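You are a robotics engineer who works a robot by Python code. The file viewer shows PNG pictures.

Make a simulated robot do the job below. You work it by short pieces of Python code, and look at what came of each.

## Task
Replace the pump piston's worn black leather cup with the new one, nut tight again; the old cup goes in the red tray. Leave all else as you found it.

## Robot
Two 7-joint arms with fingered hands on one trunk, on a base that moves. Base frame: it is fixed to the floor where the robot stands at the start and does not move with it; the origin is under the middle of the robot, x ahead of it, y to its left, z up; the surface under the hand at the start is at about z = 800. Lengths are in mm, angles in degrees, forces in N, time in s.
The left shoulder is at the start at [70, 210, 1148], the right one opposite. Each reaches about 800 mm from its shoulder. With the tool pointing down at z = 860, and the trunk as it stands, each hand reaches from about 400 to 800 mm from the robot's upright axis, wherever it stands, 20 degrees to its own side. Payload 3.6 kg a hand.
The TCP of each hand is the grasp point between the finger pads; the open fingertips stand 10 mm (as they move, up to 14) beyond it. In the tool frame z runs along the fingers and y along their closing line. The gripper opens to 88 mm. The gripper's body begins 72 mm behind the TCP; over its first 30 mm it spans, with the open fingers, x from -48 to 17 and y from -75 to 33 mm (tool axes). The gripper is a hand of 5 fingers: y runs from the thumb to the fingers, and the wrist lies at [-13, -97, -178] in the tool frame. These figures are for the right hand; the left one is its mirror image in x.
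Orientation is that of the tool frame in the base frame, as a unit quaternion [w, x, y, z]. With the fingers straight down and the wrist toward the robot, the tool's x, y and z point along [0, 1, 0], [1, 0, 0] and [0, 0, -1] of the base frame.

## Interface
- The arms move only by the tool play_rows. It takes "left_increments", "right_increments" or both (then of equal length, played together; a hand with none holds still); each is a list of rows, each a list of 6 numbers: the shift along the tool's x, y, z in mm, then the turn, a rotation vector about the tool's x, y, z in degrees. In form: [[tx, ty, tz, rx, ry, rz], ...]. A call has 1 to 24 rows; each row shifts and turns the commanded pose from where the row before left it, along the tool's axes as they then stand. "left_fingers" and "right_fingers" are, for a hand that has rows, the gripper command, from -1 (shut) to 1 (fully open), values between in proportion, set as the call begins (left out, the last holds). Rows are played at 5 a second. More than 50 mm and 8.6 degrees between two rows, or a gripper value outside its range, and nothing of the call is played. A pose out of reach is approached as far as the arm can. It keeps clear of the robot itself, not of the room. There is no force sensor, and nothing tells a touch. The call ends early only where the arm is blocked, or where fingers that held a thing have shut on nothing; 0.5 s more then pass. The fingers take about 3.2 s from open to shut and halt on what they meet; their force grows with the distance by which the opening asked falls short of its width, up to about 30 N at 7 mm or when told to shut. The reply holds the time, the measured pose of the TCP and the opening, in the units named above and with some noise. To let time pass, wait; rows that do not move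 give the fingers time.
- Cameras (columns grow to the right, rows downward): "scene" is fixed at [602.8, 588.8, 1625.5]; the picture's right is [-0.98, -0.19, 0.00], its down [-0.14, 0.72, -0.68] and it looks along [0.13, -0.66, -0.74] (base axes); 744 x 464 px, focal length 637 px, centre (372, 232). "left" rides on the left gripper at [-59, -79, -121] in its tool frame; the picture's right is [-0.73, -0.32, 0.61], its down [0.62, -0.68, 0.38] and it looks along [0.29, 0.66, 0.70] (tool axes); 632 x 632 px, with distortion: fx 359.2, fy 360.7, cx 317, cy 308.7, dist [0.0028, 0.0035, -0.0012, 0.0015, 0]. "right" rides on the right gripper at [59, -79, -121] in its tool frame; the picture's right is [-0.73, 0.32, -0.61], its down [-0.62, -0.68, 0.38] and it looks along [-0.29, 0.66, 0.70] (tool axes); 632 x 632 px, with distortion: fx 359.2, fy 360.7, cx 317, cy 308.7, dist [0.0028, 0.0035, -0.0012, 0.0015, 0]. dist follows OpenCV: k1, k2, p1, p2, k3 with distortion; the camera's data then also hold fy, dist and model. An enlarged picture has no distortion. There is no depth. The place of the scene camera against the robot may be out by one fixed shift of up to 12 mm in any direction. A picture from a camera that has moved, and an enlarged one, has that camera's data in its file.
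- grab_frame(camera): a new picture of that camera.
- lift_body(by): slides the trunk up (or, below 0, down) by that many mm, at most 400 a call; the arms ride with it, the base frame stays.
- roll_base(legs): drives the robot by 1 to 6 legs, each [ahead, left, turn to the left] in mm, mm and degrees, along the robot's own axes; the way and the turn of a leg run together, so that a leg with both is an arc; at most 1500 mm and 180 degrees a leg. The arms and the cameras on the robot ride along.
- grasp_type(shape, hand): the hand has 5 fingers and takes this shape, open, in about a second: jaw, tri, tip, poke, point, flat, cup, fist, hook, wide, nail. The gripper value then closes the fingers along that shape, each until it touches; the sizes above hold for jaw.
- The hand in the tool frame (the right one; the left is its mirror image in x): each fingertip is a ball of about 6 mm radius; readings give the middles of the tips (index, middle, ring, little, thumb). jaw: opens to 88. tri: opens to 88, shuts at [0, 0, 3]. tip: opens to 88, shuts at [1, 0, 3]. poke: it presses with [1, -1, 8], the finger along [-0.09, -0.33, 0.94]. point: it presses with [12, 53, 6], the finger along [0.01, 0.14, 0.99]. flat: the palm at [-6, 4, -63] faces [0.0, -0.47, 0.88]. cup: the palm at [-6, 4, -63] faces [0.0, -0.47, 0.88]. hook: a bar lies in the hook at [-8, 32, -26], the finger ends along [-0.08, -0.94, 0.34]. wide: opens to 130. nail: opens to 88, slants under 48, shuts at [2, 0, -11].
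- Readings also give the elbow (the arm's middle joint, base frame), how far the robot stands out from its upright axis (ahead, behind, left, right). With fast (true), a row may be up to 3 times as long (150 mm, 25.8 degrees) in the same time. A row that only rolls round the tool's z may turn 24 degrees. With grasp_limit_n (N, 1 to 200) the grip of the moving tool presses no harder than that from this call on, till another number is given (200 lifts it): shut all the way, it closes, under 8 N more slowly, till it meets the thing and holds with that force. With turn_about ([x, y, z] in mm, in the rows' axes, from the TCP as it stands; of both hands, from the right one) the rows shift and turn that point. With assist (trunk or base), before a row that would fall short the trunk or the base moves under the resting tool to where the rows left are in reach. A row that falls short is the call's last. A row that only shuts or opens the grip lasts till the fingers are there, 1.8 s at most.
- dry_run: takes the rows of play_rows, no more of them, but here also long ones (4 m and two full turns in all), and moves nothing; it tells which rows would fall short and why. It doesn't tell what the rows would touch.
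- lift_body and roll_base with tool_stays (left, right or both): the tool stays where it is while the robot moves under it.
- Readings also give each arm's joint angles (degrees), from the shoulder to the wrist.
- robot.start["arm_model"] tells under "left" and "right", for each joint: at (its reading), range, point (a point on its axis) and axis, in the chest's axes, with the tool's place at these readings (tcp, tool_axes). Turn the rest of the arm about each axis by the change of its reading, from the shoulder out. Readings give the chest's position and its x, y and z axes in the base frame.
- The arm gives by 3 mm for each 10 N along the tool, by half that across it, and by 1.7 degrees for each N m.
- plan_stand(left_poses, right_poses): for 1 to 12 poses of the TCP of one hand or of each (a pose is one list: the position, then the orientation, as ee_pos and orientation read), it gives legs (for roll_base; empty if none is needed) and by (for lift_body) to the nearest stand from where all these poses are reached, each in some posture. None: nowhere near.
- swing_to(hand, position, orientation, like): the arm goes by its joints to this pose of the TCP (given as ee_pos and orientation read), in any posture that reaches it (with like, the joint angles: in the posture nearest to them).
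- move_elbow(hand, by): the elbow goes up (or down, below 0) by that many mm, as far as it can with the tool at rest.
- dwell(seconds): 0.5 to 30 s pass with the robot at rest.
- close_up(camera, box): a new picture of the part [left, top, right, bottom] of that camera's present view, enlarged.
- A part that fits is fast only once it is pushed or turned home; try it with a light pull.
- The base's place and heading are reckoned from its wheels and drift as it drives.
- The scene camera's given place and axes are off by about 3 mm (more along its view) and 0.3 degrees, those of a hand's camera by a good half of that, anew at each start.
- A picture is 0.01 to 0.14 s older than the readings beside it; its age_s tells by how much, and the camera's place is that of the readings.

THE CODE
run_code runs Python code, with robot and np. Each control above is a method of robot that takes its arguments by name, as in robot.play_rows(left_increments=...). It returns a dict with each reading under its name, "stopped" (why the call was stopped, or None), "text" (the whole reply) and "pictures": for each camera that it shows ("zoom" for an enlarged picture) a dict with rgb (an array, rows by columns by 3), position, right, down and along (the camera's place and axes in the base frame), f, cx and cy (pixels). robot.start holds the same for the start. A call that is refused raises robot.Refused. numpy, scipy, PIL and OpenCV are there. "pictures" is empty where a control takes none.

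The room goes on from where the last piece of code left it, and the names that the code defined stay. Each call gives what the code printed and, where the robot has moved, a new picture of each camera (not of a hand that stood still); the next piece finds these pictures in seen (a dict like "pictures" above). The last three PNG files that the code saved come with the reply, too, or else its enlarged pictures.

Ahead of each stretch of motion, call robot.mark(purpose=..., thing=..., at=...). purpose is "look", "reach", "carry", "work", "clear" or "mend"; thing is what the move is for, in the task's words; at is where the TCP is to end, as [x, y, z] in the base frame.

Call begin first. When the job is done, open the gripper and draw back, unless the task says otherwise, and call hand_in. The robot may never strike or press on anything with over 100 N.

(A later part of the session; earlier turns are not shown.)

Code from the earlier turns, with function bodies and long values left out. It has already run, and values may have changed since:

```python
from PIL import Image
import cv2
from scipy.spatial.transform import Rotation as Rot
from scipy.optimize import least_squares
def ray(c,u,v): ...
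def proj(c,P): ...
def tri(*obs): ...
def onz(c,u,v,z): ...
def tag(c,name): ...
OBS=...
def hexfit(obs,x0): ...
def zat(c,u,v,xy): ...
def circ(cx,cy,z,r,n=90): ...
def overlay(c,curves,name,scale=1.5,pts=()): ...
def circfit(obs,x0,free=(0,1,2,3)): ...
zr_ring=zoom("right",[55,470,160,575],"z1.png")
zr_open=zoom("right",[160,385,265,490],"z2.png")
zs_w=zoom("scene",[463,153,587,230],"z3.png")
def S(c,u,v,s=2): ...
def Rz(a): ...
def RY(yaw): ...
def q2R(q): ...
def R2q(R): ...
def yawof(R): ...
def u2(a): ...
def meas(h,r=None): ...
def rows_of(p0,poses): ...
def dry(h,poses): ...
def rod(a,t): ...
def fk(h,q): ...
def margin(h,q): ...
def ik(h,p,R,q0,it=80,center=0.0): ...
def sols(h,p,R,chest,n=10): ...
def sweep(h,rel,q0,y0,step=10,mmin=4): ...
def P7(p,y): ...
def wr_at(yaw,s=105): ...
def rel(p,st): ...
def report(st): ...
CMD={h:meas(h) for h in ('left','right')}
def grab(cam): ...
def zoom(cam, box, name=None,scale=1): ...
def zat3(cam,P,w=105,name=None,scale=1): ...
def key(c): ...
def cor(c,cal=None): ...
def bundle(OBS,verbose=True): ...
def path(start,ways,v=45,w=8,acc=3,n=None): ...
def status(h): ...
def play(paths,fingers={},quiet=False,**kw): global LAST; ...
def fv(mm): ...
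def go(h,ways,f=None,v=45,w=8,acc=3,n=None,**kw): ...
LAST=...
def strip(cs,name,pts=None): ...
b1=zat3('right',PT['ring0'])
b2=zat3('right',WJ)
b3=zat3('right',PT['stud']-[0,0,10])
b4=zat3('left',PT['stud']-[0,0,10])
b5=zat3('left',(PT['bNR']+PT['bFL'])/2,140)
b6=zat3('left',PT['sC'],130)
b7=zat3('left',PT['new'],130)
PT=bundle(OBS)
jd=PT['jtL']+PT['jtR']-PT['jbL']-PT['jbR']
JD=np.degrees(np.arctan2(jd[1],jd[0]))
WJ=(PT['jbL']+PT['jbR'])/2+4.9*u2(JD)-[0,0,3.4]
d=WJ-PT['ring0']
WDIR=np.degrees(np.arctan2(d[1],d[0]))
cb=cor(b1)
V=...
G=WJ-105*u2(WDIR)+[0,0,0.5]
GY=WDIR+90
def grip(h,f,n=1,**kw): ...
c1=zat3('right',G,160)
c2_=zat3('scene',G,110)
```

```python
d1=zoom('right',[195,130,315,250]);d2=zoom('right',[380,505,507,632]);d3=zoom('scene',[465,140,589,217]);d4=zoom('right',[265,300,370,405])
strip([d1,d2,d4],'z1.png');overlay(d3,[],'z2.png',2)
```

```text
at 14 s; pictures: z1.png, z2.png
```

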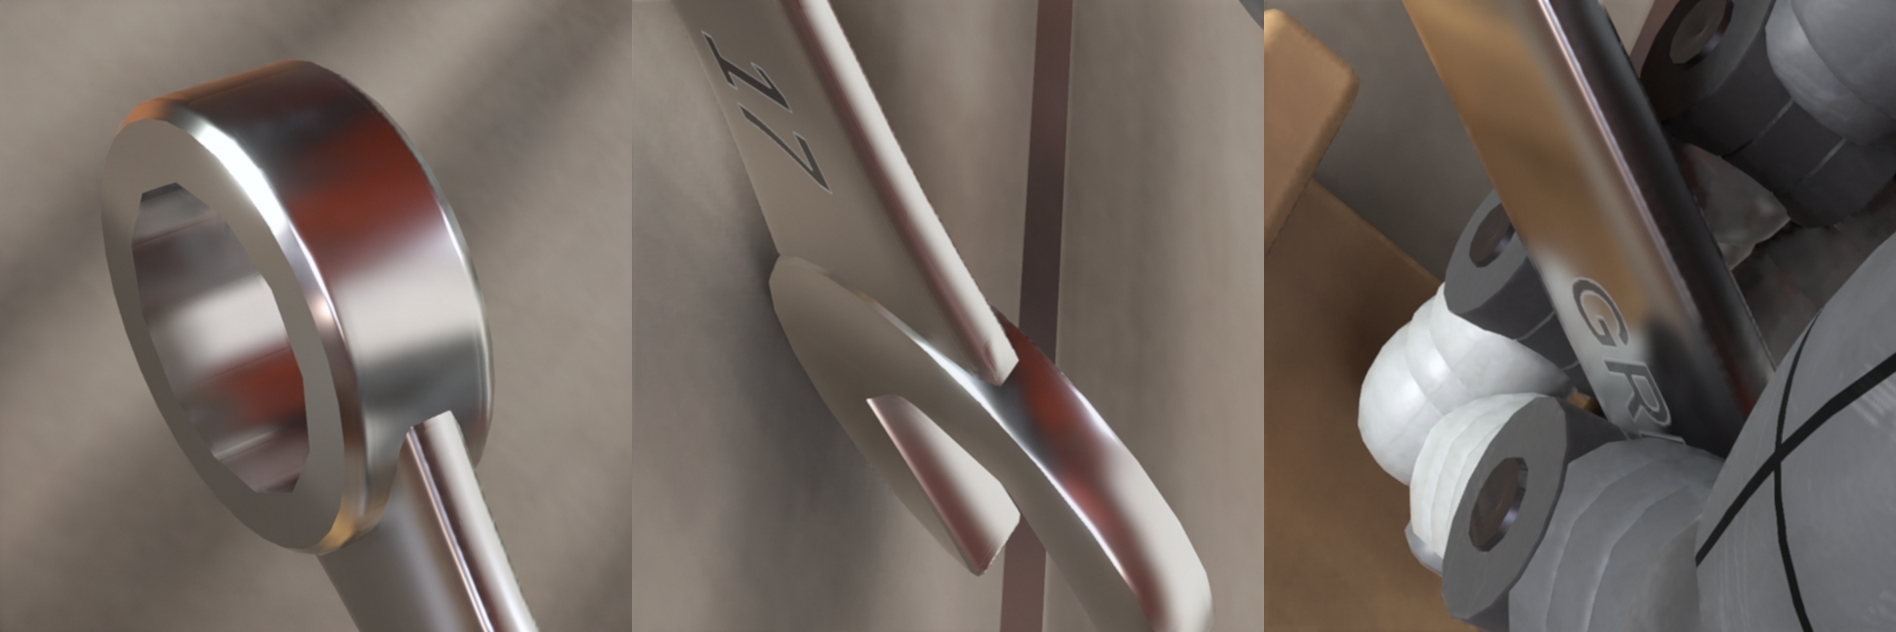

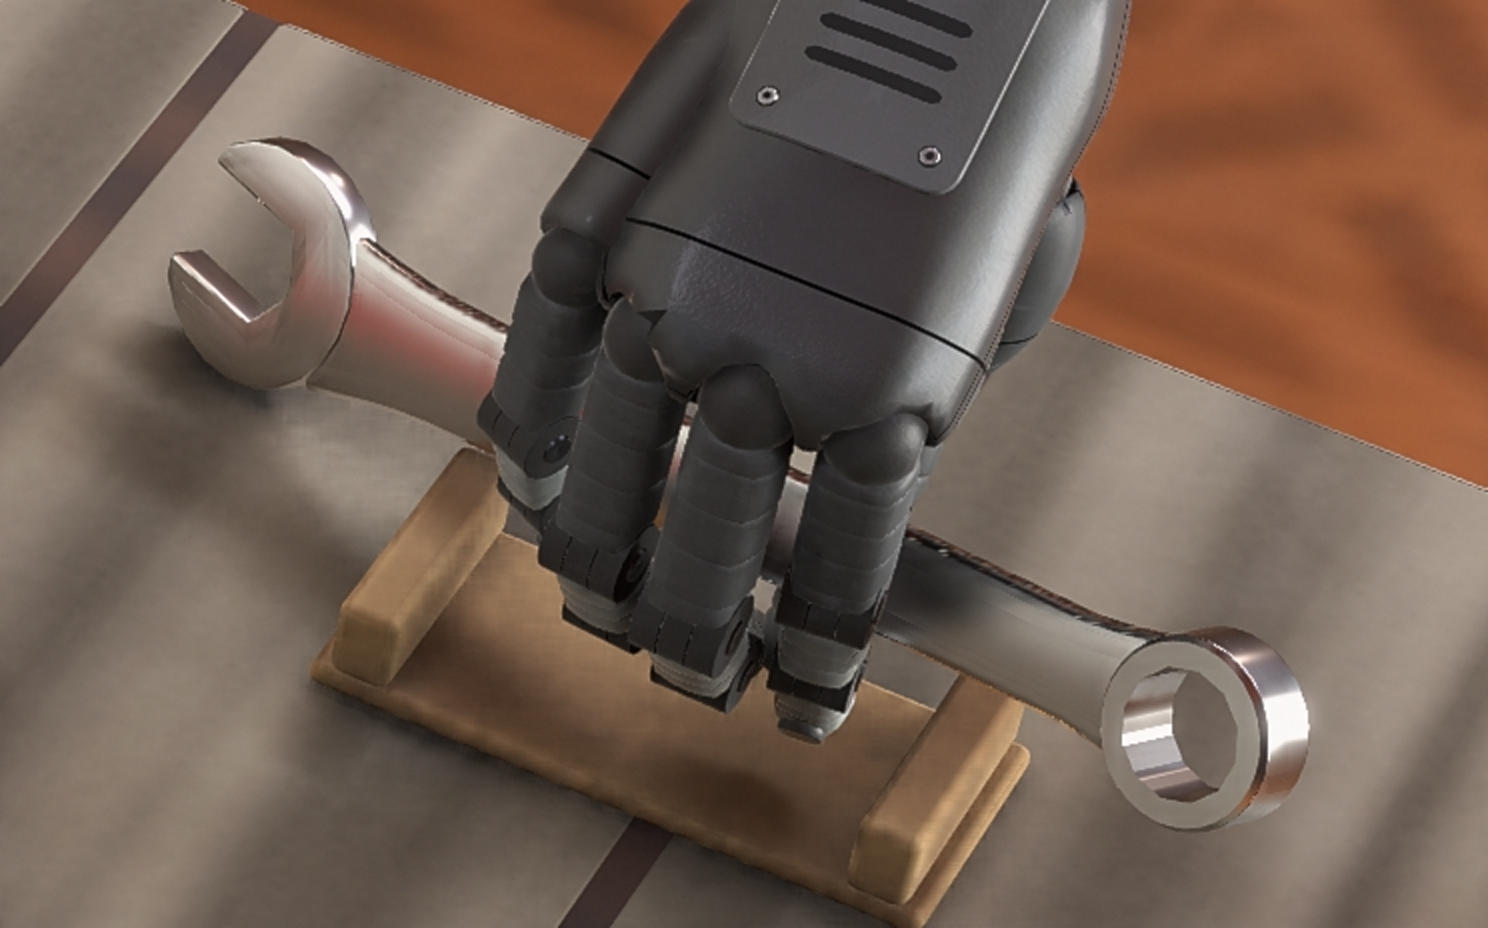

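```python
RW0=Rz(WDIR);WJ0=WJ.copy()
WM={}
for k in ('jtL','jtR','jbL','jbR','ring0','n7'):
    p=RW0.T@(PT[k]-WJ0)
    if k[0]=='j':p[2]=3.3
    WM[k]=p;WM[k+'_b']=p*[1,1,-1]
print(WM)
def posefit(M,obs,p0,R0_,prior=None):
    cc=[(cor(c),M[k],u,v) for k,c,u,v in obs]
    def res(x):
        R=Rot.from_rotvec(np.radians(x[3:])).as_matrix()@R0_
        r=[proj(c,p0+x[:3]+R@m)[0]-[u,v] for c,m,u,v in cc]
        if prior is not None:r.append(x/np.array(prior))
        return np.concatenate(r)
    s=least_squares(res,np.zeros(6))
    return p0+s.x[:3],Rot.from_rotvec(np.radians(s.x[3:])).as_matrix()@R0_,s.fun
obs=[('ring0',d1,219,338),('n7',d2,198,190),('jbR',d2,236,400),('jtR',d2,346,574),('jtR_b',d2,387,514),
('ring0_b',*S(d3,1180,735)),('jtL_b',*S(d3,220,161)),('jtR_b',*S(d3,175,256)),('jtR',*S(d3,200,251)),('jbR_b',*S(d3,250,320)),('jbL_b',*S(d3,293,230))]
pw,Rw,f=posefit(WM,obs,WJ0+[0,0,20],RW0@Rot.from_euler('x',90,degrees=True).as_matrix())
print(pw,Rot.from_matrix(Rw).as_euler('ZYX',degrees=True),f)
p,R=meas('right')
for s in (0,50,70,105,134,185): print(s,pw-s*Rw[:,0],'tool',R.T@(pw-s*Rw[:,0]-p))
cc=cor(c1);cs=cor(d3)
for uv in [(383,610),(345,600),(470,450),(865,830),(910,860),(1020,705),(965,680)]:
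    print(uv,RW0.T@(onz(*S(cs,*uv),818.7)-WJ0))
tips=np.array(LAST['right_fingertips'])
def ball(c,P,r=6):
    d=P-c['position'];d/=np.linalg.norm(d);a=np.cross(d,[0,0,1.]);a/=np.linalg.norm(a);b=np.cross(d,a);t=np.linspace(0,2*np.pi,40)[:,None];return P+r*(np.cos(t)*a+np.sin(t)*b)
overlay(cc,[ball(cc,p+R@t) for t in tips],'o1.png')
overlay(cs,[ball(cs,p+R@t) for t in tips],'o2.png',2)
```

```text
{'jtL': array([10.99, 12.37,  3.3 ]), 'jtL_b': array([10.99, 12.37, -3.3 ]), 'jtR': array([15.38, -5.13,  3.3 ]), 'jtR_b': array([15.38, -5.13, -3.3 ]), 'jbL': array([-6.92,  7.2 ,  3.3 ]), 'jbL_b': array([-6.92,  7.2 , -3.3 ]), 'jbR': array([-2.54, -9.79,  3.3 ]), 'jbR_b': array([-2.54, -9.79, -3.3 ]), 'ring0': array([-185.24,   -0.  ,    5.9 ]), 'ring0_b': array([-185.24,   -0.  ,   -5.9 ]), 'n7': array([-34.76,   1.25,   2.56]), 'n7_b': array([-34.76,   1.25,  -2.56])}
[ 553.67 -350.9   820.64] [-41.88  12.31 108.94] [-2.32 -1.89 -2.24 -4.5  -3.61 -0.88 -0.9   2.76  0.25  0.35 -6.9  -6.64 -4.77 -4.89 -3.96 -5.48 -2.05 -5.07 -4.61 -3.39 -4.3  -3.89]
0 [ 553.67 -350.9   820.64] tool [-106.96  -43.11    2.75]
50 [ 517.3  -318.29  831.3 ] tool [-61.07 -26.42  -7.99]
70 [ 502.75 -305.24  835.57] tool [-42.72 -19.74 -12.29]
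105 [ 477.29 -282.42  843.03] tool [-10.6   -8.05 -19.82]
134 [ 456.19 -263.5   849.22] tool [ 16.02   1.63 -26.05]
185 [ 419.1  -230.24  860.1 ] tool [ 62.83  18.66 -37.01]
(383, 610) [-50.86  18.84  -2.33]
(345, 600) [-45.1   19.99  -2.33]
(470, 450) [-46.82 -20.75  -2.33]
(865, 830) [-130.27   22.56   -2.33]
(910, 860) [-138.22   24.71   -2.33]
(1020, 705) [-139.35  -14.41   -2.33]
(965, 680) [-130.4   -14.92   -2.33]
at 14 s; pictures: o1.png, o2.png
```

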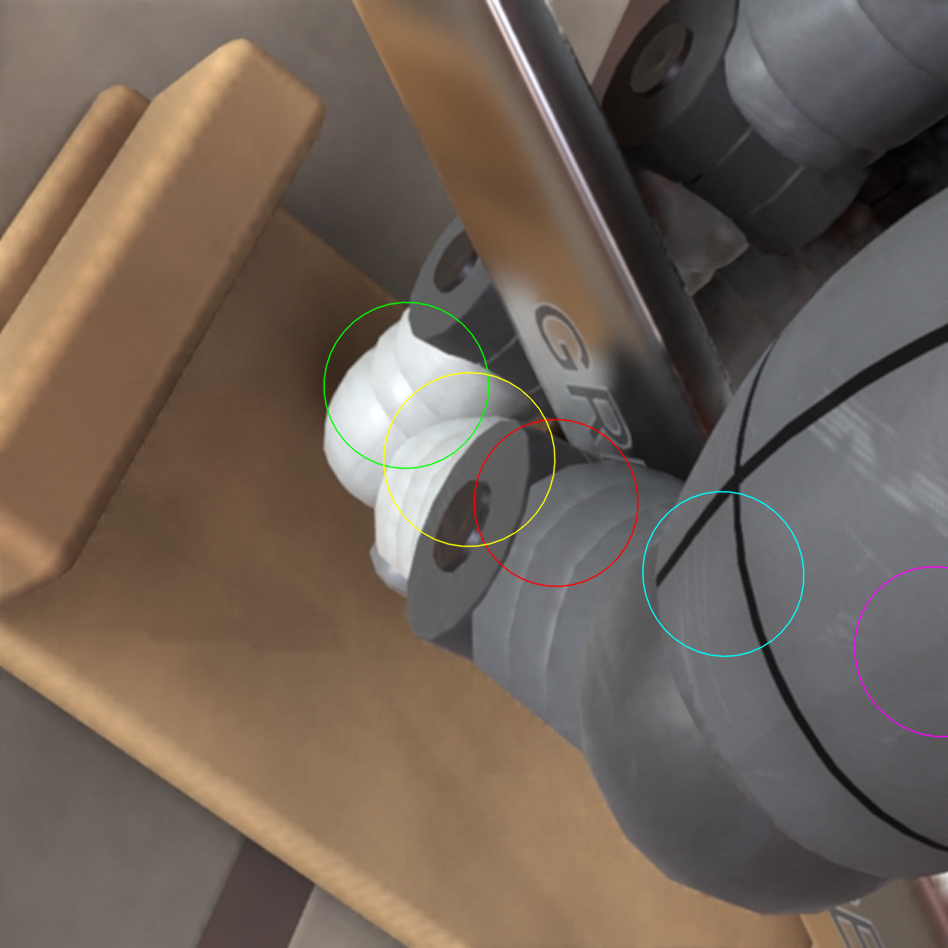

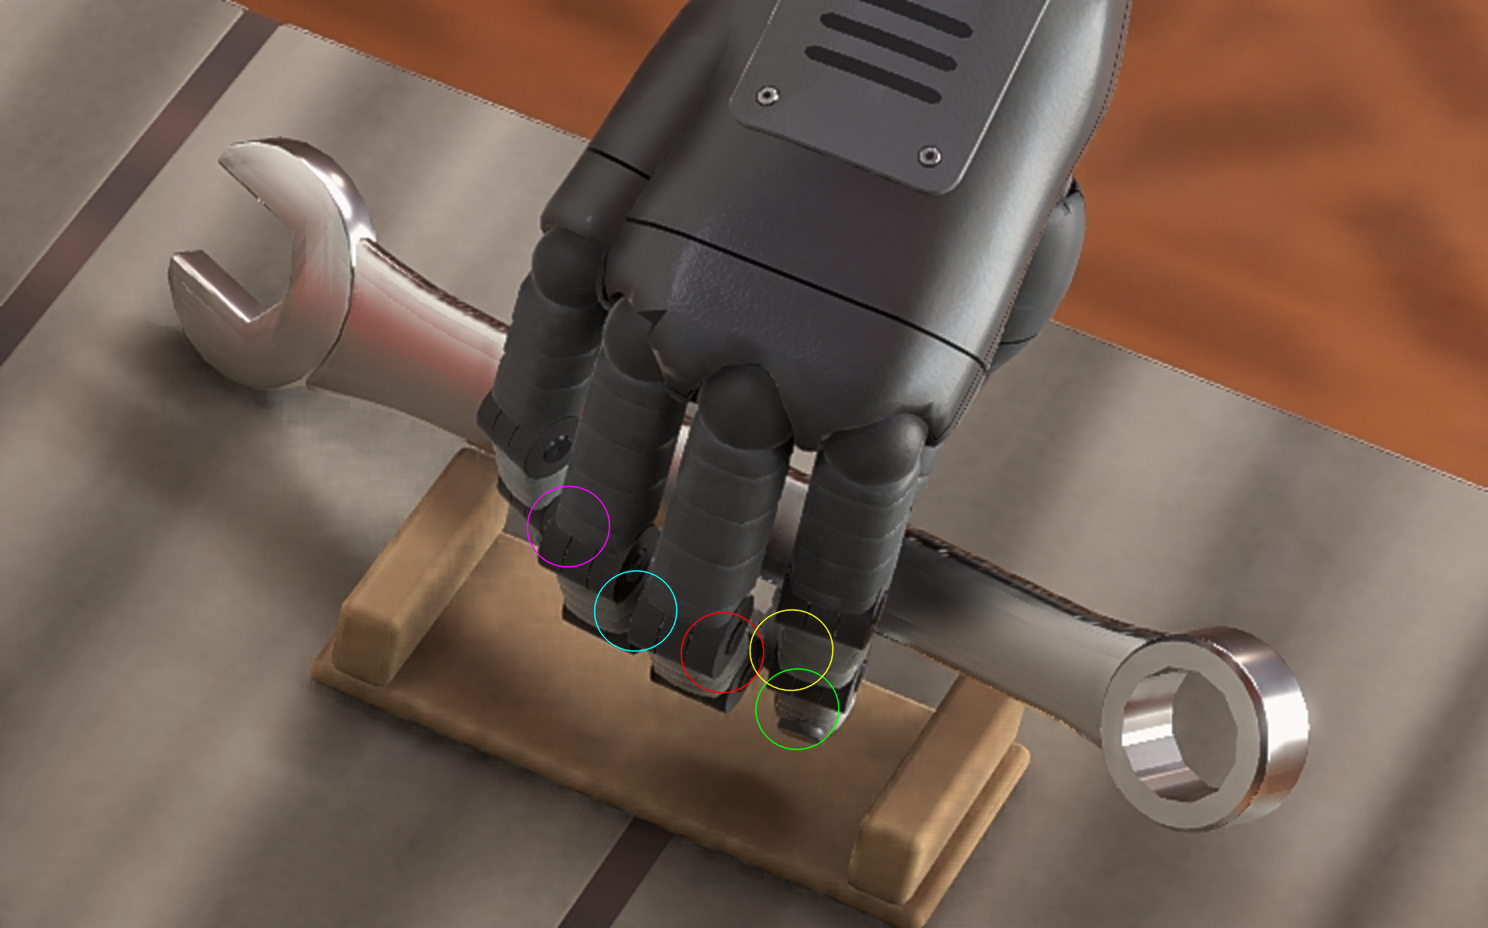

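```python
p,R=meas('right')
def ontool(c,u,v,ax,val,pose):
    o,d=ray(c,u,v);o=pose[1].T@(o-pose[0]);d=pose[1].T@d;return o+d*(val-o[ax])/d[ax]
c4=cor(d4)
print('thumb DIP',ontool(c4,1500-1264,503,0,7,(p,R)),'thumb mid inner',ontool(c4,1725-1264,455,0,2,(p,R)),ontool(c4,1625-1264,440,0,2,(p,R)),'outer',ontool(c4,1510-1264,620,0,2,(p,R)))
print('index DIP',ontool(c4,1492-1264,235,0,12,(p,R)),'PIP',ontool(c4,1700-1264,32,0,14,(p,R)))
co=cor(zr_open);cr=cor(zr_ring)
head=np.array([RW0.T@(onz(*S(co,*q),WJ0[2]+3.3)-WJ0) for q in [(953,206),(925,190),(880,200),(830,222),(785,275),(763,350),(765,430),(800,505),(860,558),(930,575),(1000,562),(1060,515),(1095,440),(1102,355),(1079,317),(982,456),(897,434),(857,347),(953,206)]])
print(head[:,:2].T)
print('shank edges',np.array([RW0.T@(onz(*S(c,*q),WJ0[2])-WJ0) for c,q in [(co,(430,692)),(co,(5,1042)),(cr,(1258,25)),(cr,(835,370)),(co,(645,775)),(co,(45,1258)),(cr,(1260,285)),(cr,(948,543))]])[:,:2].T)
shank=np.array([[-18,11,0],[-45,8.3,0],[-150,8.3,0],[-173,9.5,0],[-173,-9.5,0],[-150,-8.3,0],[-45,-8.3,0],[-18,-11,0]])
def wcurves(pw,Rw):
    return [C@Rw.T+pw for C in (head,head*[1,1,-1],shank+[0,0,2.3],shank-[0,0,2.3],circ(-185.2,0,5.9,9.75),circ(-185.2,0,-5.9,9.75))]
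g=cor(grab('right'));overlay(g,wcurves(pw,Rw),'o1.png',2)
overlay(c4,wcurves(pw,Rw),'o2.png',1.5)
def tilt(yaw,a): return RY(yaw)@Rot.from_euler('x',a,degrees=True).as_matrix()
print(tilt(GY,30)[:,2])
for yw,a in ((GY+20,0),(GY+20,30),(GY+30,40),(GY,40)):
    print(yw,a,dry('right',[(G,tilt(yw,a))]))
```

```text
thumb DIP [  7.   -15.27 -16.44] thumb mid inner [  2.   -12.5  -30.06] [  2.    -7.8  -18.76] outer [  2.   -19.45 -13.63]
index DIP [12.    4.96 -9.79] PIP [ 14.    11.05 -30.63]
[[ 10.62   9.     4.17  -1.76  -9.   -15.37 -19.85 -21.18 -19.11 -14.04  -7.08   1.22   9.17  15.27  15.51  -2.27  -8.57  -6.91  10.62]
 [ 12.34  15.53  17.65  19.08  17.64  13.02   6.55  -1.59  -9.67 -15.71 -19.53 -20.05 -16.56 -10.17  -5.44  -9.94  -2.43   7.17  12.34]]
shank edges [[ -59.52 -105.17 -105.87 -144.27  -47.37 -111.89 -116.69 -144.58]
 [   6.98    6.77    7.24    7.23  -12.57   -9.96  -10.16   -9.44]]
[-0.19 -0.46 -0.87]
88.13432246160009 0 every row is in reach
right fingertips at the last pose, as now bent (base frame): [[465.0, -265.0, 818.0], [480.0, -268.0, 821.0], [493.0, -266.0, 823.0], [506.0, -267.0, 833.0], [470.0, -270.0, 823.0]]
88.13432246160009 30 every row is in reach
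right fingertips at the last pose, as now bent (base frame): [[465.0, -268.0, 817.0], [480.0, -269.0, 820.0], [493.0, -266.0, 821.0], [506.0, -262.0, 830.0], [470.0, -270.0, 824.0]]
98.13432246160009 40 every row is in reach
right fingertips at the last pose, as now bent (base frame): [[465.0, -270.0, 817.0], [480.0, -267.0, 820.0], [492.0, -263.0, 820.0], [504.0, -255.0, 828.0], [470.0, -270.0, 824.0]]
68.13432246160009 40 every row is in reach
right fingertips at the last pose, as now bent (base frame): [[465.0, -267.0, 817.0], [480.0, -272.0, 820.0], [493.0, -274.0, 820.0], [507.0, -273.0, 828.0], [470.0, -269.0, 824.0]]
at 14 s; pictures: scene, o1.png, o2.png
```

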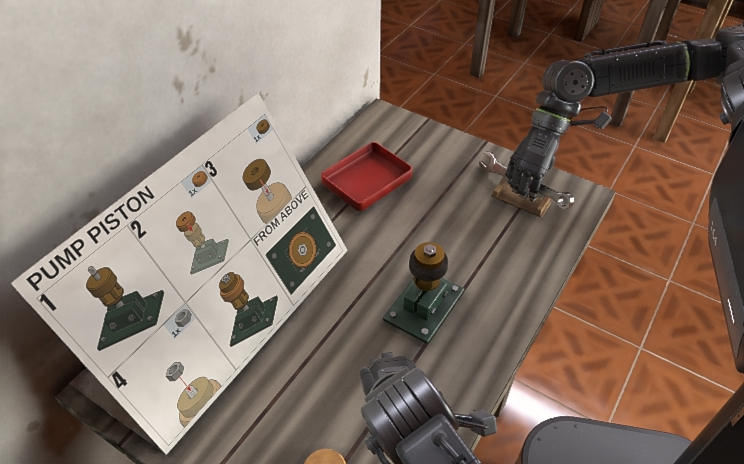

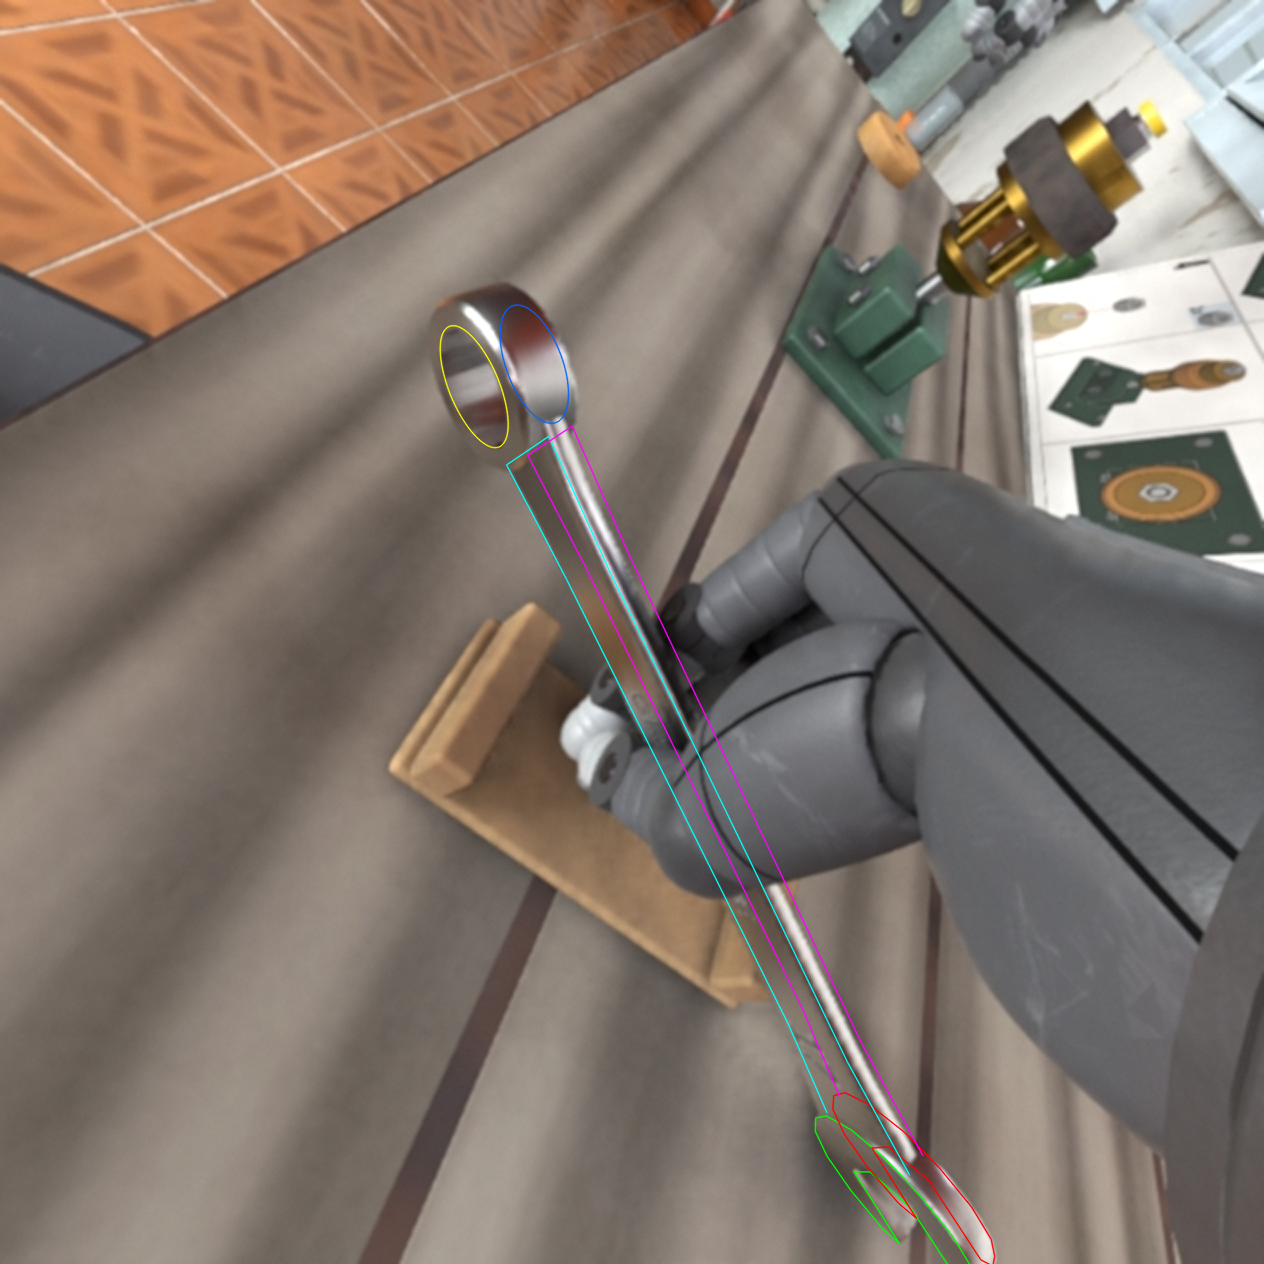

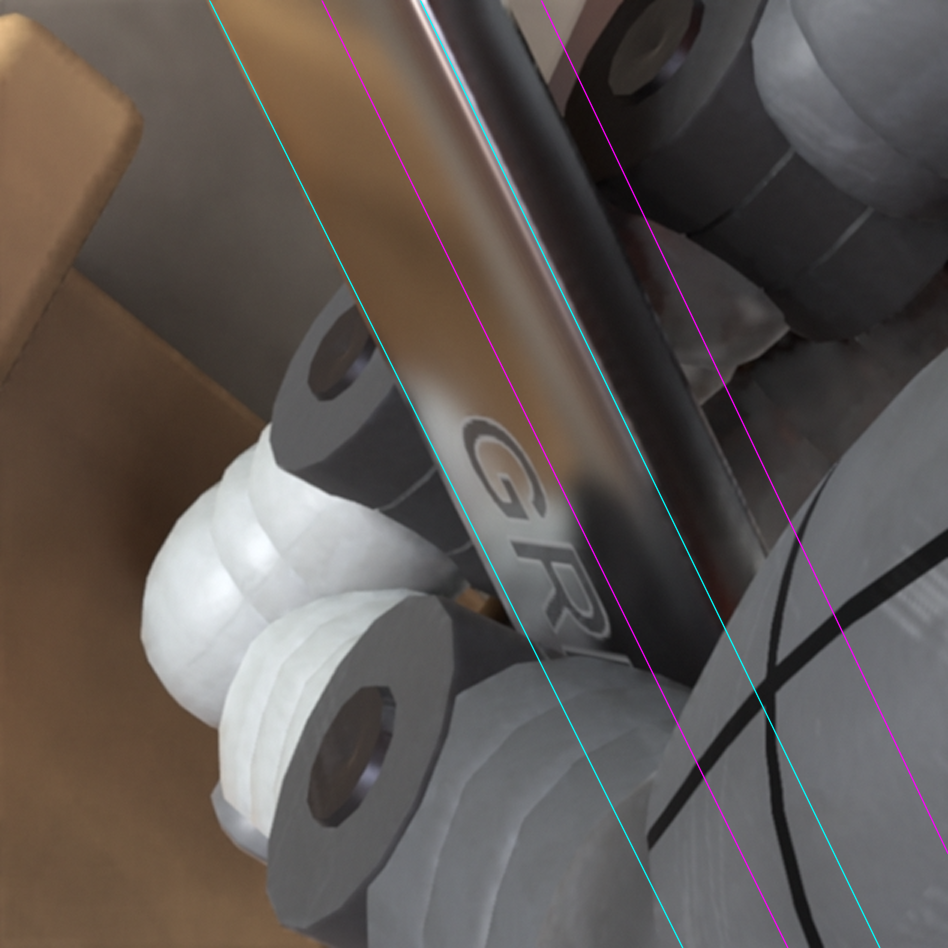

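```python
def E(y,pi,r): return Rot.from_euler('ZYX',[y,pi,r],degrees=True).as_matrix()
Rrel=R.T@Rw;prel=R.T@(pw-p)
Rw2=E(WDIR,10,72)
edge=np.array([-50,-8.5,0]);pw2=WJ0+RW0@[-48,-6,0];pw2[2]=821.5;pw2=pw2-Rw2@edge
R2=Rw2@Rrel.T;p2=pw2-R2@prel
print(p2,RW0.T@(p2-WJ0),yawof(R2),R2[:,2])
ph=path(CMD['right'],[((p+p2)/2+[0,0,4],Rot.from_rotvec(Rot.from_matrix(R2@R.T).as_rotvec()/2).as_matrix()@R),(p2,R2)],v=10,w=5,acc=2)
for q,Q in ph:
    W=lambda m:q+Q@(prel+Rrel@np.array(m,float))
    e=RW0.T@(W(edge)-WJ0)
    print('edge50',e[:2],round(e[2]+WJ0[2],1),'head low',round(min(W(m)[2] for m in np.r_[head,head*[1,1,-1]]),1),'tips z',(tips@Q.T+q)[:,2],'x',((tips@Q.T+q-WJ0)@RW0)[:,0])
print(dry('right',ph)[:150])
print('rest plate',tri(S(cor(d3),1028,750),(cor(c1),275/1.5,207/1.5)),tri(S(cor(zr_ring),730,215),S(cor(zs_w),940,775)))
```

```text
[ 460.01 -281.16  820.7 ] [-112.27  -13.47   -0.33] 99.83392504891131 [-0.15 -0.57 -0.81]
edge50 [-44.5  -22.46] 822.4 head low 799.8 tips z [817.27 820.13 823.05 832.96 822.91] x [-110.99  -97.42  -83.76  -70.58 -106.42]
edge50 [-44.37 -20.82] 823.6 head low 801.3 tips z [817.8  820.55 823.09 832.78 823.69] x [-112.12  -98.46  -84.9   -71.61 -107.23]
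edge50 [-44.36 -19.12] 824.4 head low 802.5 tips z [818.16 820.76 822.89 832.3  824.25] x [-113.17  -99.46  -86.06  -72.74 -108.01]
edge50 [-44.46 -17.36] 824.9 head low 803.4 tips z [818.34 820.76 822.45 831.52 824.6 ] x [-114.15 -100.44  -87.24  -73.98 -108.75]
edge50 [-44.69 -15.58] 825.1 head low 804.0 tips z [818.35 820.56 821.8  830.48 824.74] x [-115.06 -101.39  -88.43  -75.3  -109.46]
edge50 [-45.03 -13.79] 825.0 head low 804.0 tips z [818.19 820.17 820.94 829.17 824.69] x [-115.89 -102.31  -89.63  -76.69 -110.14]
edge50 [-45.5 -12. ] 824.6 head low 803.7 tips z [817.88 819.6  819.89 827.64 824.44] x [-116.65 -103.19  -90.82  -78.15 -110.79]
edge50 [-46.08 -10.23] 824.0 head low 803.1 tips z [817.4  818.85 818.65 825.89 824.  ] x [-117.33 -104.04  -92.    -79.66 -111.41]
edge50 [-46.77  -8.5 ] 823.2 head low 802.3 tips z [816.78 817.95 817.25 823.93 823.38] x [-117.94 -104.84  -93.16  -81.2  -112.  ]
edge50 [-47.57  -6.82] 822.1 head low 801.3 tips z [816.02 816.89 815.7  821.8  822.59] x [-118.48 -105.61  -94.29  -82.77 -112.57]
edge50 [-48.  -6.] 821.5 head low 800.8 tips z [815.58 816.3  814.86 820.67 822.13] x [-118.73 -105.97  -94.85  -83.56 -112.84]
every row is in reach
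right fingertips at the last pose, as now bent (base frame): [[452.0, -279.0, 817.0], [467.0, -278.0, 818.0], [480.0, -275.0, 81
rest plate (array([ 441.69, -257.75,  828.2 ]), [7.82, 7.82]) (array([ 445.9 , -239.13,  801.33]), [0.02, 0.02])
at 14 s; pictures: scene
```

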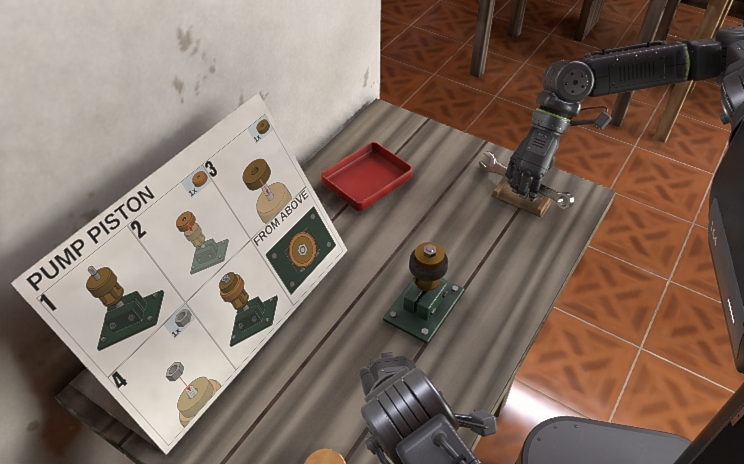

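```python
p2=p2+RW0@[7,0,0]
ph=path(CMD['right'],[((p+p2)/2+[0,0,4],Rot.from_rotvec(Rot.from_matrix(R2@R.T).as_rotvec()/2).as_matrix()@R),(p2,R2)],v=10,w=5,acc=2)
def mark(purpose,thing,at): robot.mark(purpose=purpose,thing=thing,at=[round(float(v),1) for v in at])
mark('mend','wrench',p2)
play({'right':ph});print(LAST['right_fingertips'])
pm,Rm=meas('right')
g=cor(grab('right'));overlay(g,wcurves(pm+Rm@prel,Rm@Rrel),'o1.png',2)
e3=zoom('scene',[465,150,589,227]);overlay(cor(e3),wcurves(pm+Rm@prel,Rm@Rrel),'o2.png',2)
```

```text
right t 16.4 pos [ 465.9 -280.   821.8] yaw 99.82 err [-0.61  3.76  1.1 ] [-0.12 -0.13  0.06] w 0.1 q [-53. 121.  16. 124.  95. -52. -44.] stop None
[[6.6, 0.1, 3.0], [-8.3, 1.8, 1.4], [-22.0, 2.7, -1.0], [-34.9, 3.9, -11.4], [-1.1, 2.4, -0.7]]
at 16 s; pictures: scene, right, o1.png, o2.png
```

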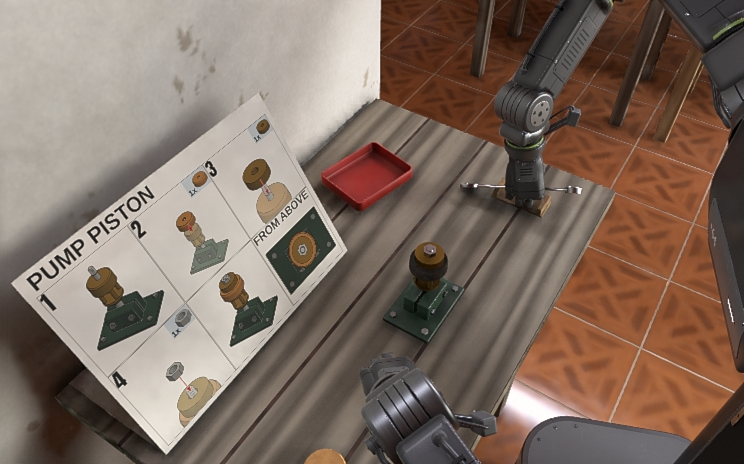

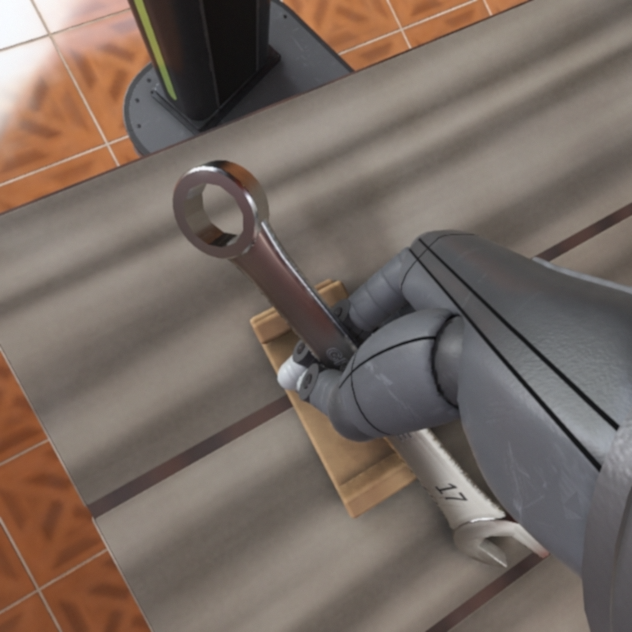

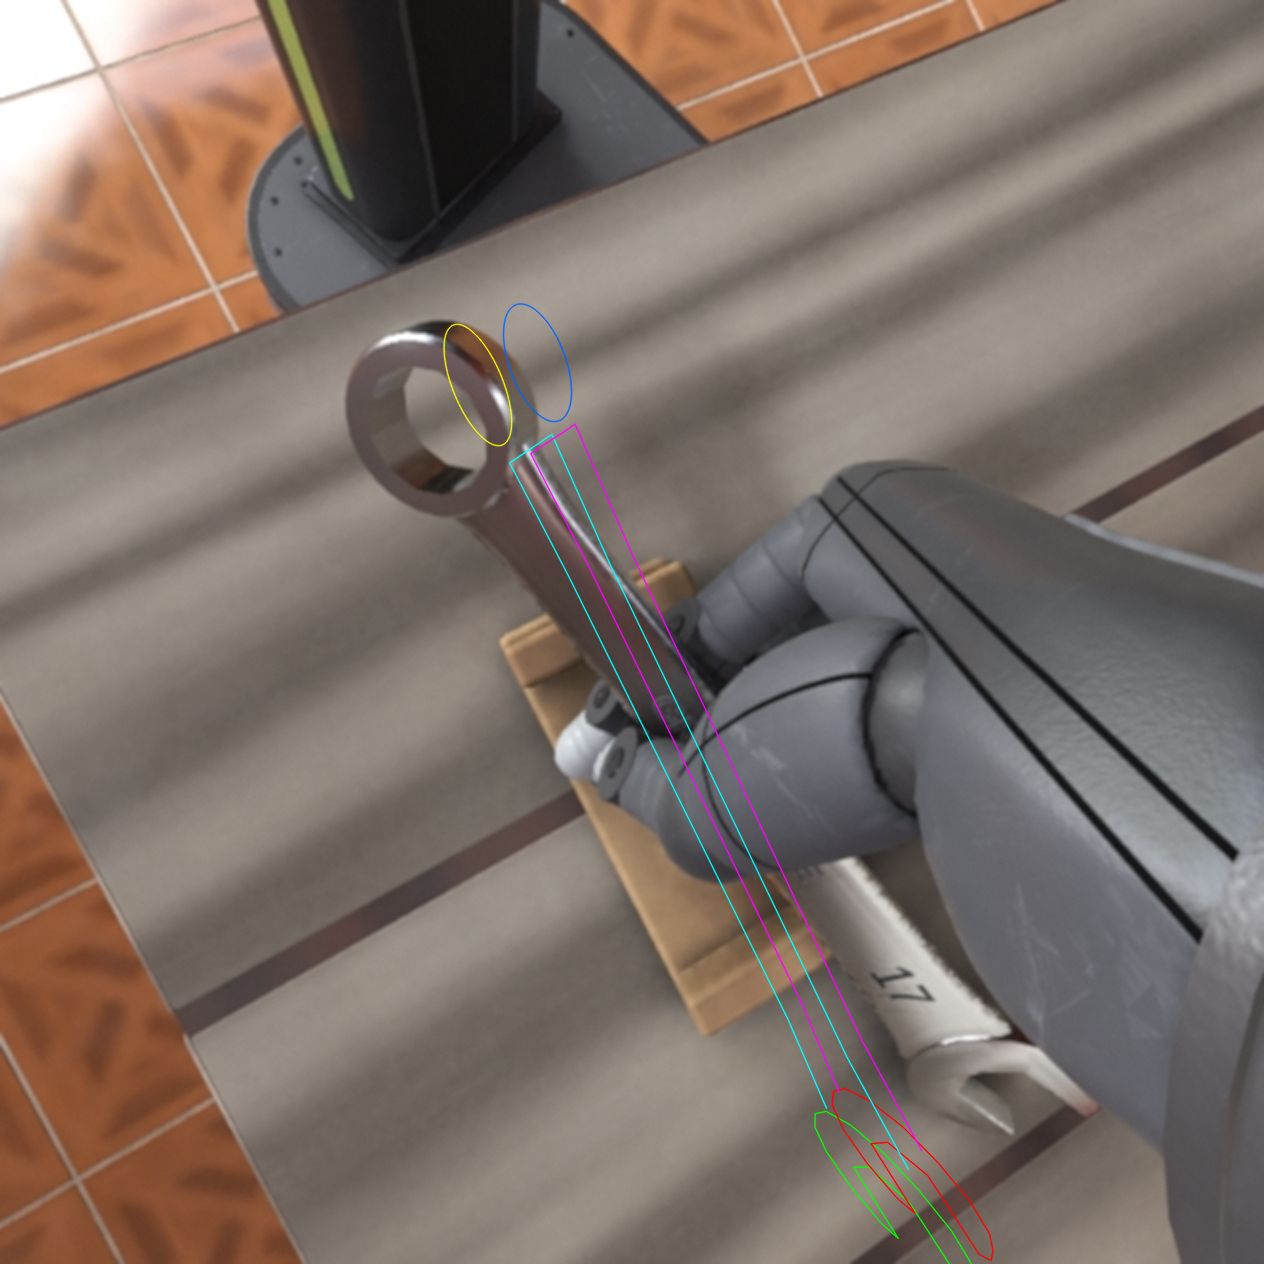

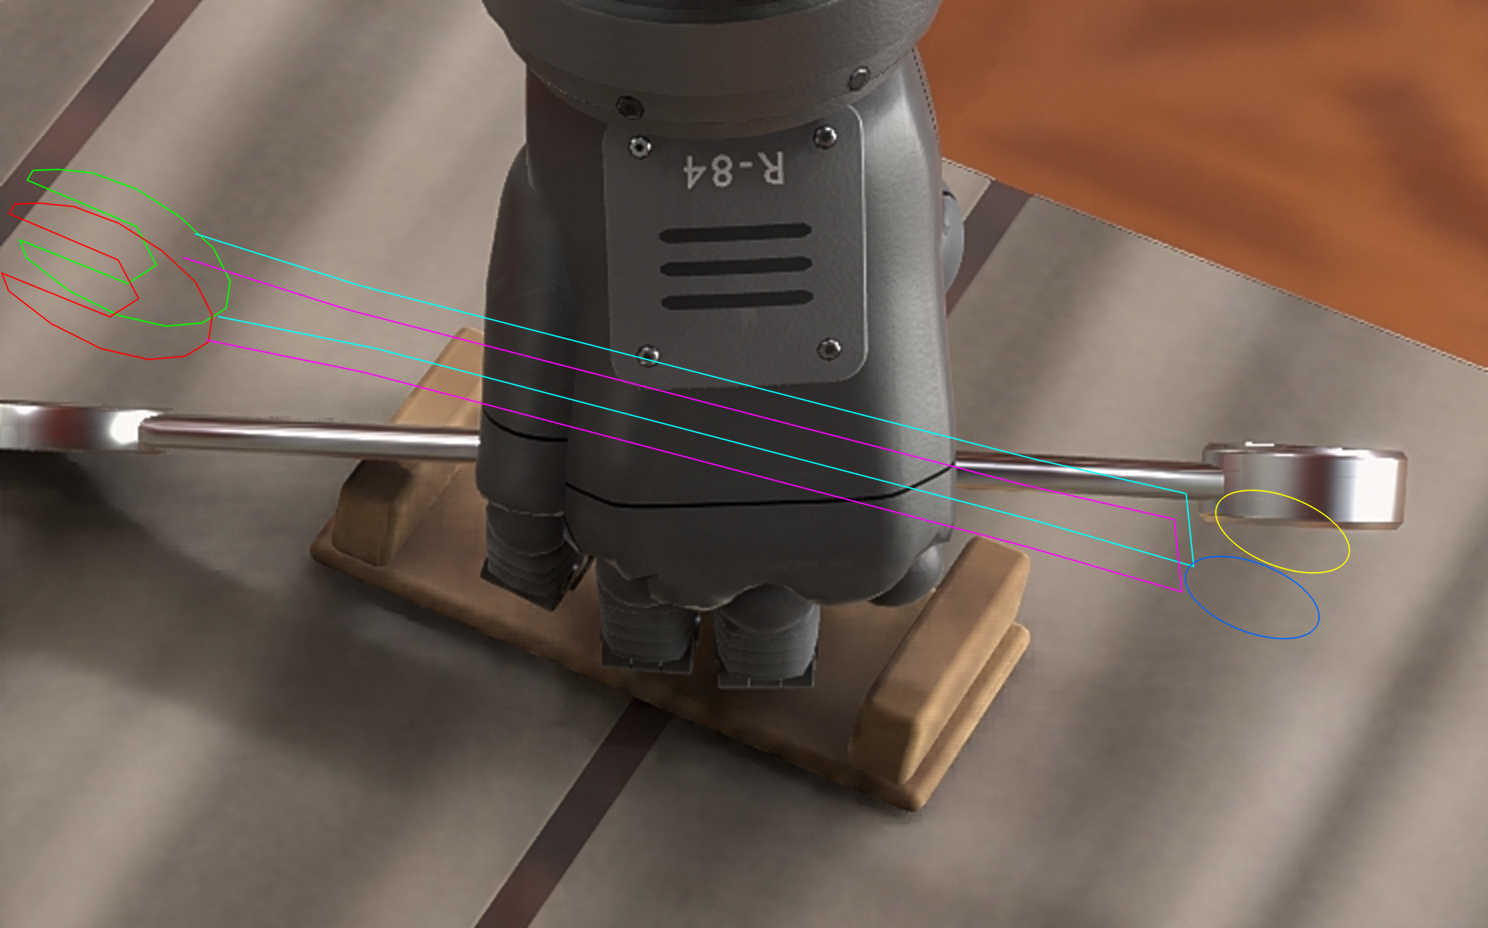

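```python
print(LAST['text'])
e1=zoom('right',[160,150,280,270]);e2=zoom('right',[425,465,555,595]);e3=zoom('scene',[455,150,589,233])
strip([e1,e2],'z1.png');overlay(e3,[],'z2.png',2)
```

```text
t: 16.4
left_ee_pos: [630.9, 223.5, 899.8]
left_orientation: [-0.002, 0.988, 0.157, 0.0]
left_width: 87.7
left_shape: jaw
left_fingertips: [[-5.3, 49.3, 2.5], [8.5, 50.0, 2.8], [22.9, 49.5, -0.2], [36.2, 47.7, -16.0], [0.3, -50.0, 0.4]]
left_joint angles: [70.5, 60.5, -78.3, 109.8, 96.2, -54.8, -29.3]
left_elbow: [395.7, 523.3, 1094.7]
right_ee_pos: [465.9, -280.0, 821.8]
right_orientation: [-0.091, -0.046, 0.949, -0.298]
right_width: 0.1
right_shape: jaw
right_fingertips: [[6.6, 0.1, 3.0], [-8.3, 1.8, 1.4], [-22.0, 2.7, -1.0], [-34.9, 3.9, -11.4], [-1.1, 2.4, -0.7]]
right_joint angles: [-53.4, 120.7, 16.1, 124.3, 95.3, -51.8, -44.2]
right_elbow: [377.5, -415.6, 1220.7]
right joints allow a turn about the tool's z of: [60.0, -50.0]
trunk travel left (down, up): [-683.0, 257.0]
robot x, y, heading: [156.5, 55.8, 0.0]
stands out: [529.0, 267.0, 533.0, 549.0]
chest position: [160.8, 55.3, 1146.6]
chest axes: [[1.0, 0.0023, -0.0025], [-0.0023, 1.0, 0.0003], [0.0025, -0.0003, 1.0]]
at 16 s; pictures: z1.png, z2.png
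```

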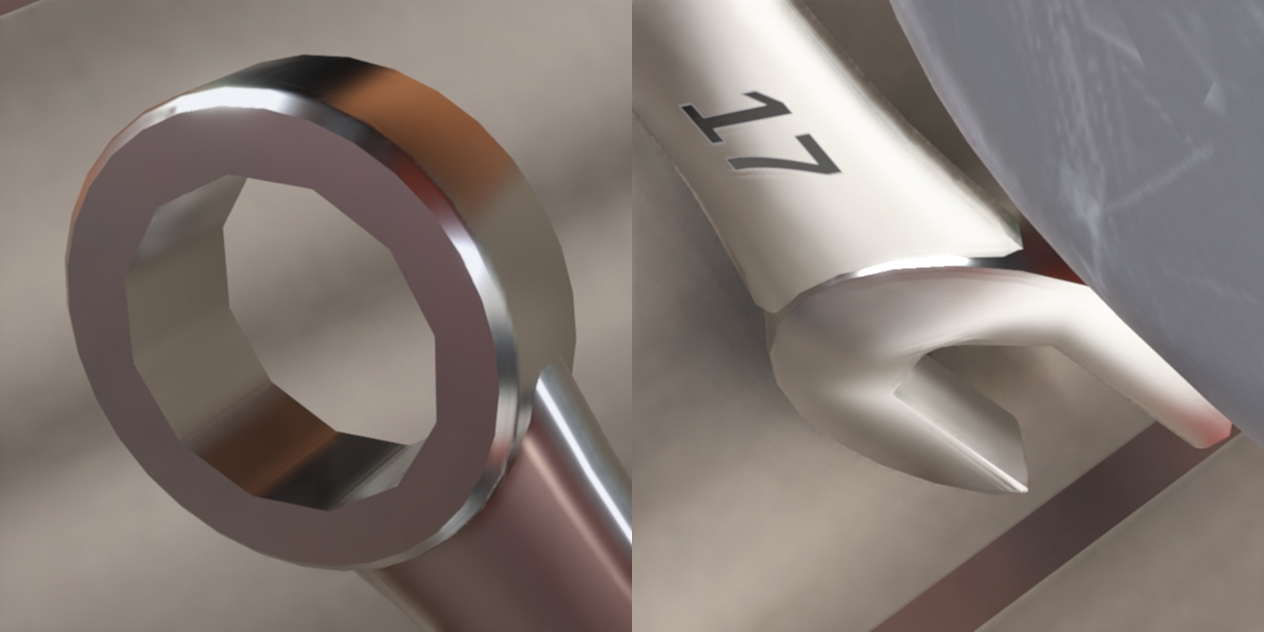

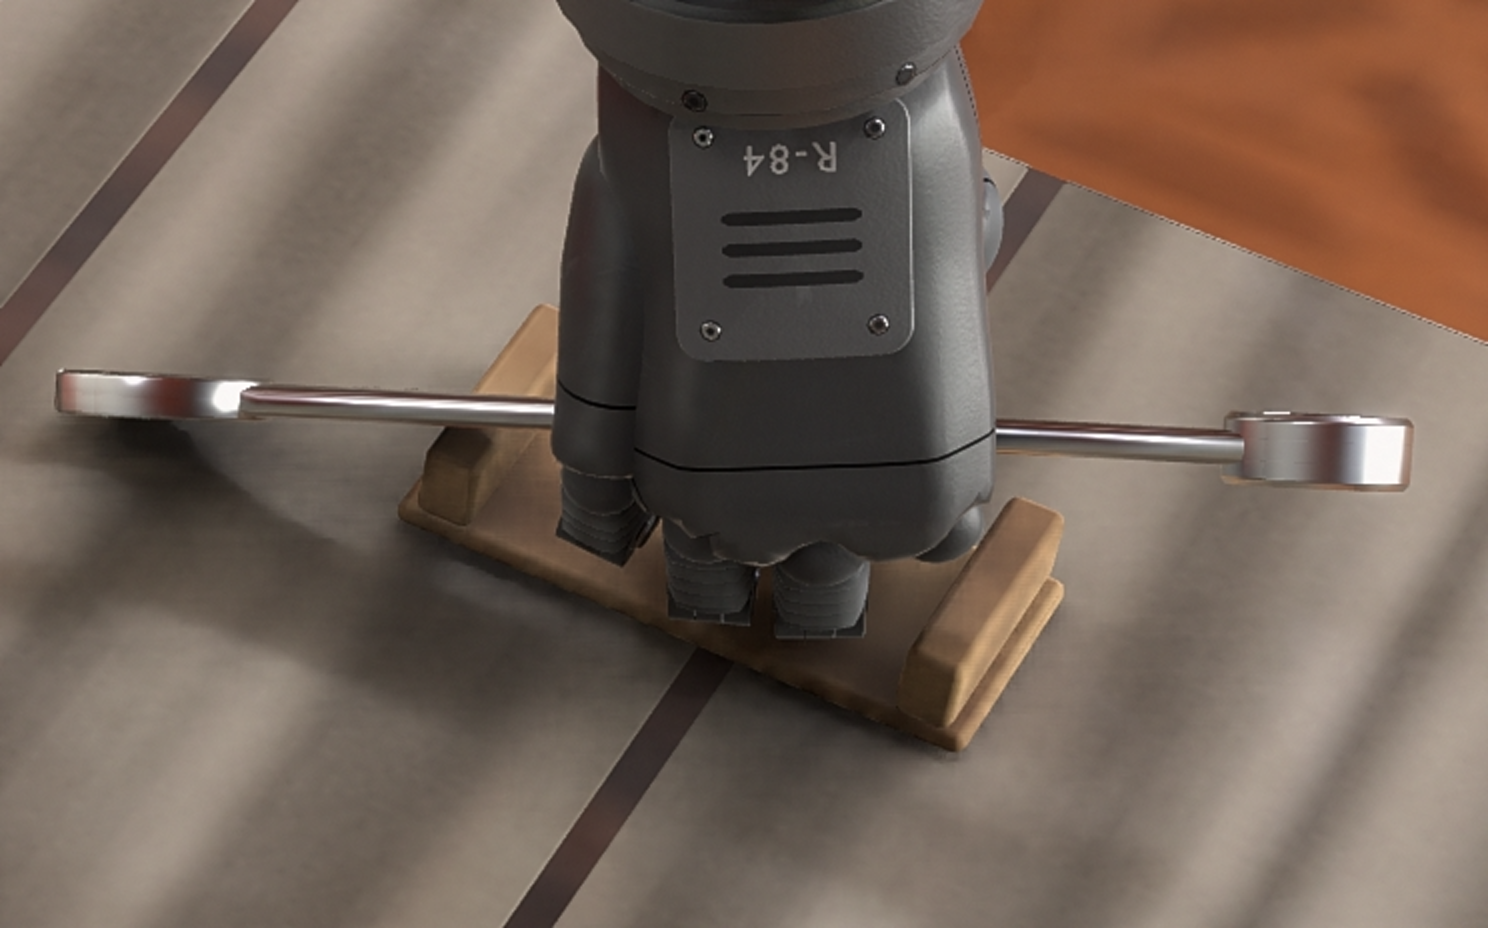

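```python
for i in range(12): WM['r%d'%i]=WM['ring0']+9.75*u2(30*i)
ringpx=[(398,486),(437,425),(434,335),(389,248),(313,188),(228,175),(158,207),(125,274),(133,359),(179,439),(250,495),(330,511)]
obs=[('r%d'%i,e1,*q) for i,q in enumerate(ringpx)]+[('n7',e2,841-632,173),('jbR',e2,893-632,392),('jtR',e2,1027-632,491),('jbL',e2,1052-632,346),('jtL',e2,1198-632,447),('jtR_b',e2,1018-632,417),('jtR',*S(e3,57,369)),('jtR_b',*S(e3,56,411))]
pm,Rm=meas('right')
pw,Rw,f=posefit(WM,obs,pm+Rm@prel,E(-5,10,45))
print(pw,Rot.from_matrix(Rw).as_euler('ZYX',degrees=True),f)
for s in (0,50,70,92,105,134,185): print(s,RW0.T@(pw-s*Rw[:,0]-WJ0),'tool',Rm.T@(pw-s*Rw[:,0]-pm))
print('head low',min((pw+Rw@m)[2] for m in np.r_[head,head*[1,1,-1]]),'edge50',pw+Rw@[-46,-8.5,-2.3])
print('rel',Rot.from_matrix(RY(90)@Rm.T@Rw).as_euler('ZYX',degrees=True))
overlay(cor(e3),wcurves(pw,Rw),'o2.png',2)
```

```text
[ 585.55 -281.22  818.11] [-7.   13.07 41.13] [ 0.07 -0.68  0.4  -2.89  1.69  0.37  1.28  0.32 -0.49 -0.64 -2.29 -3.15 -1.66 -1.4  -1.58  2.28  0.2   3.34  1.27  2.22  1.62 -0.3   0.34 -0.1  -5.32 -2.29
 -1.26  0.57  0.99 -3.06  1.06  1.49  2.58  1.97 -2.13 -2.1  -8.49 -5.67 -9.08 -6.78]
0 [ 4.26 33.22 -2.92] tool [-117.86  -15.88  -13.71]
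50 [-42.81  20.73   8.38] tool [-68.46 -10.48 -19.2 ]
70 [-61.65  15.73  12.9 ] tool [-48.69  -8.32 -21.4 ]
92 [-82.36  10.23  17.88] tool [-26.96  -5.94 -23.82]
105 [-94.6    6.98  20.81] tool [-14.11  -4.54 -25.24]
134 [-121.9    -0.26   27.37] tool [ 14.54  -1.41 -28.43]
185 [-169.92  -13.01   38.9 ] tool [ 64.93   4.1  -34.03]
head low 802.560513546049 edge50 [ 538.83 -280.41  821.37]
rel [-6.24  6.31 77.37]
at 16 s; pictures: o2.png
```

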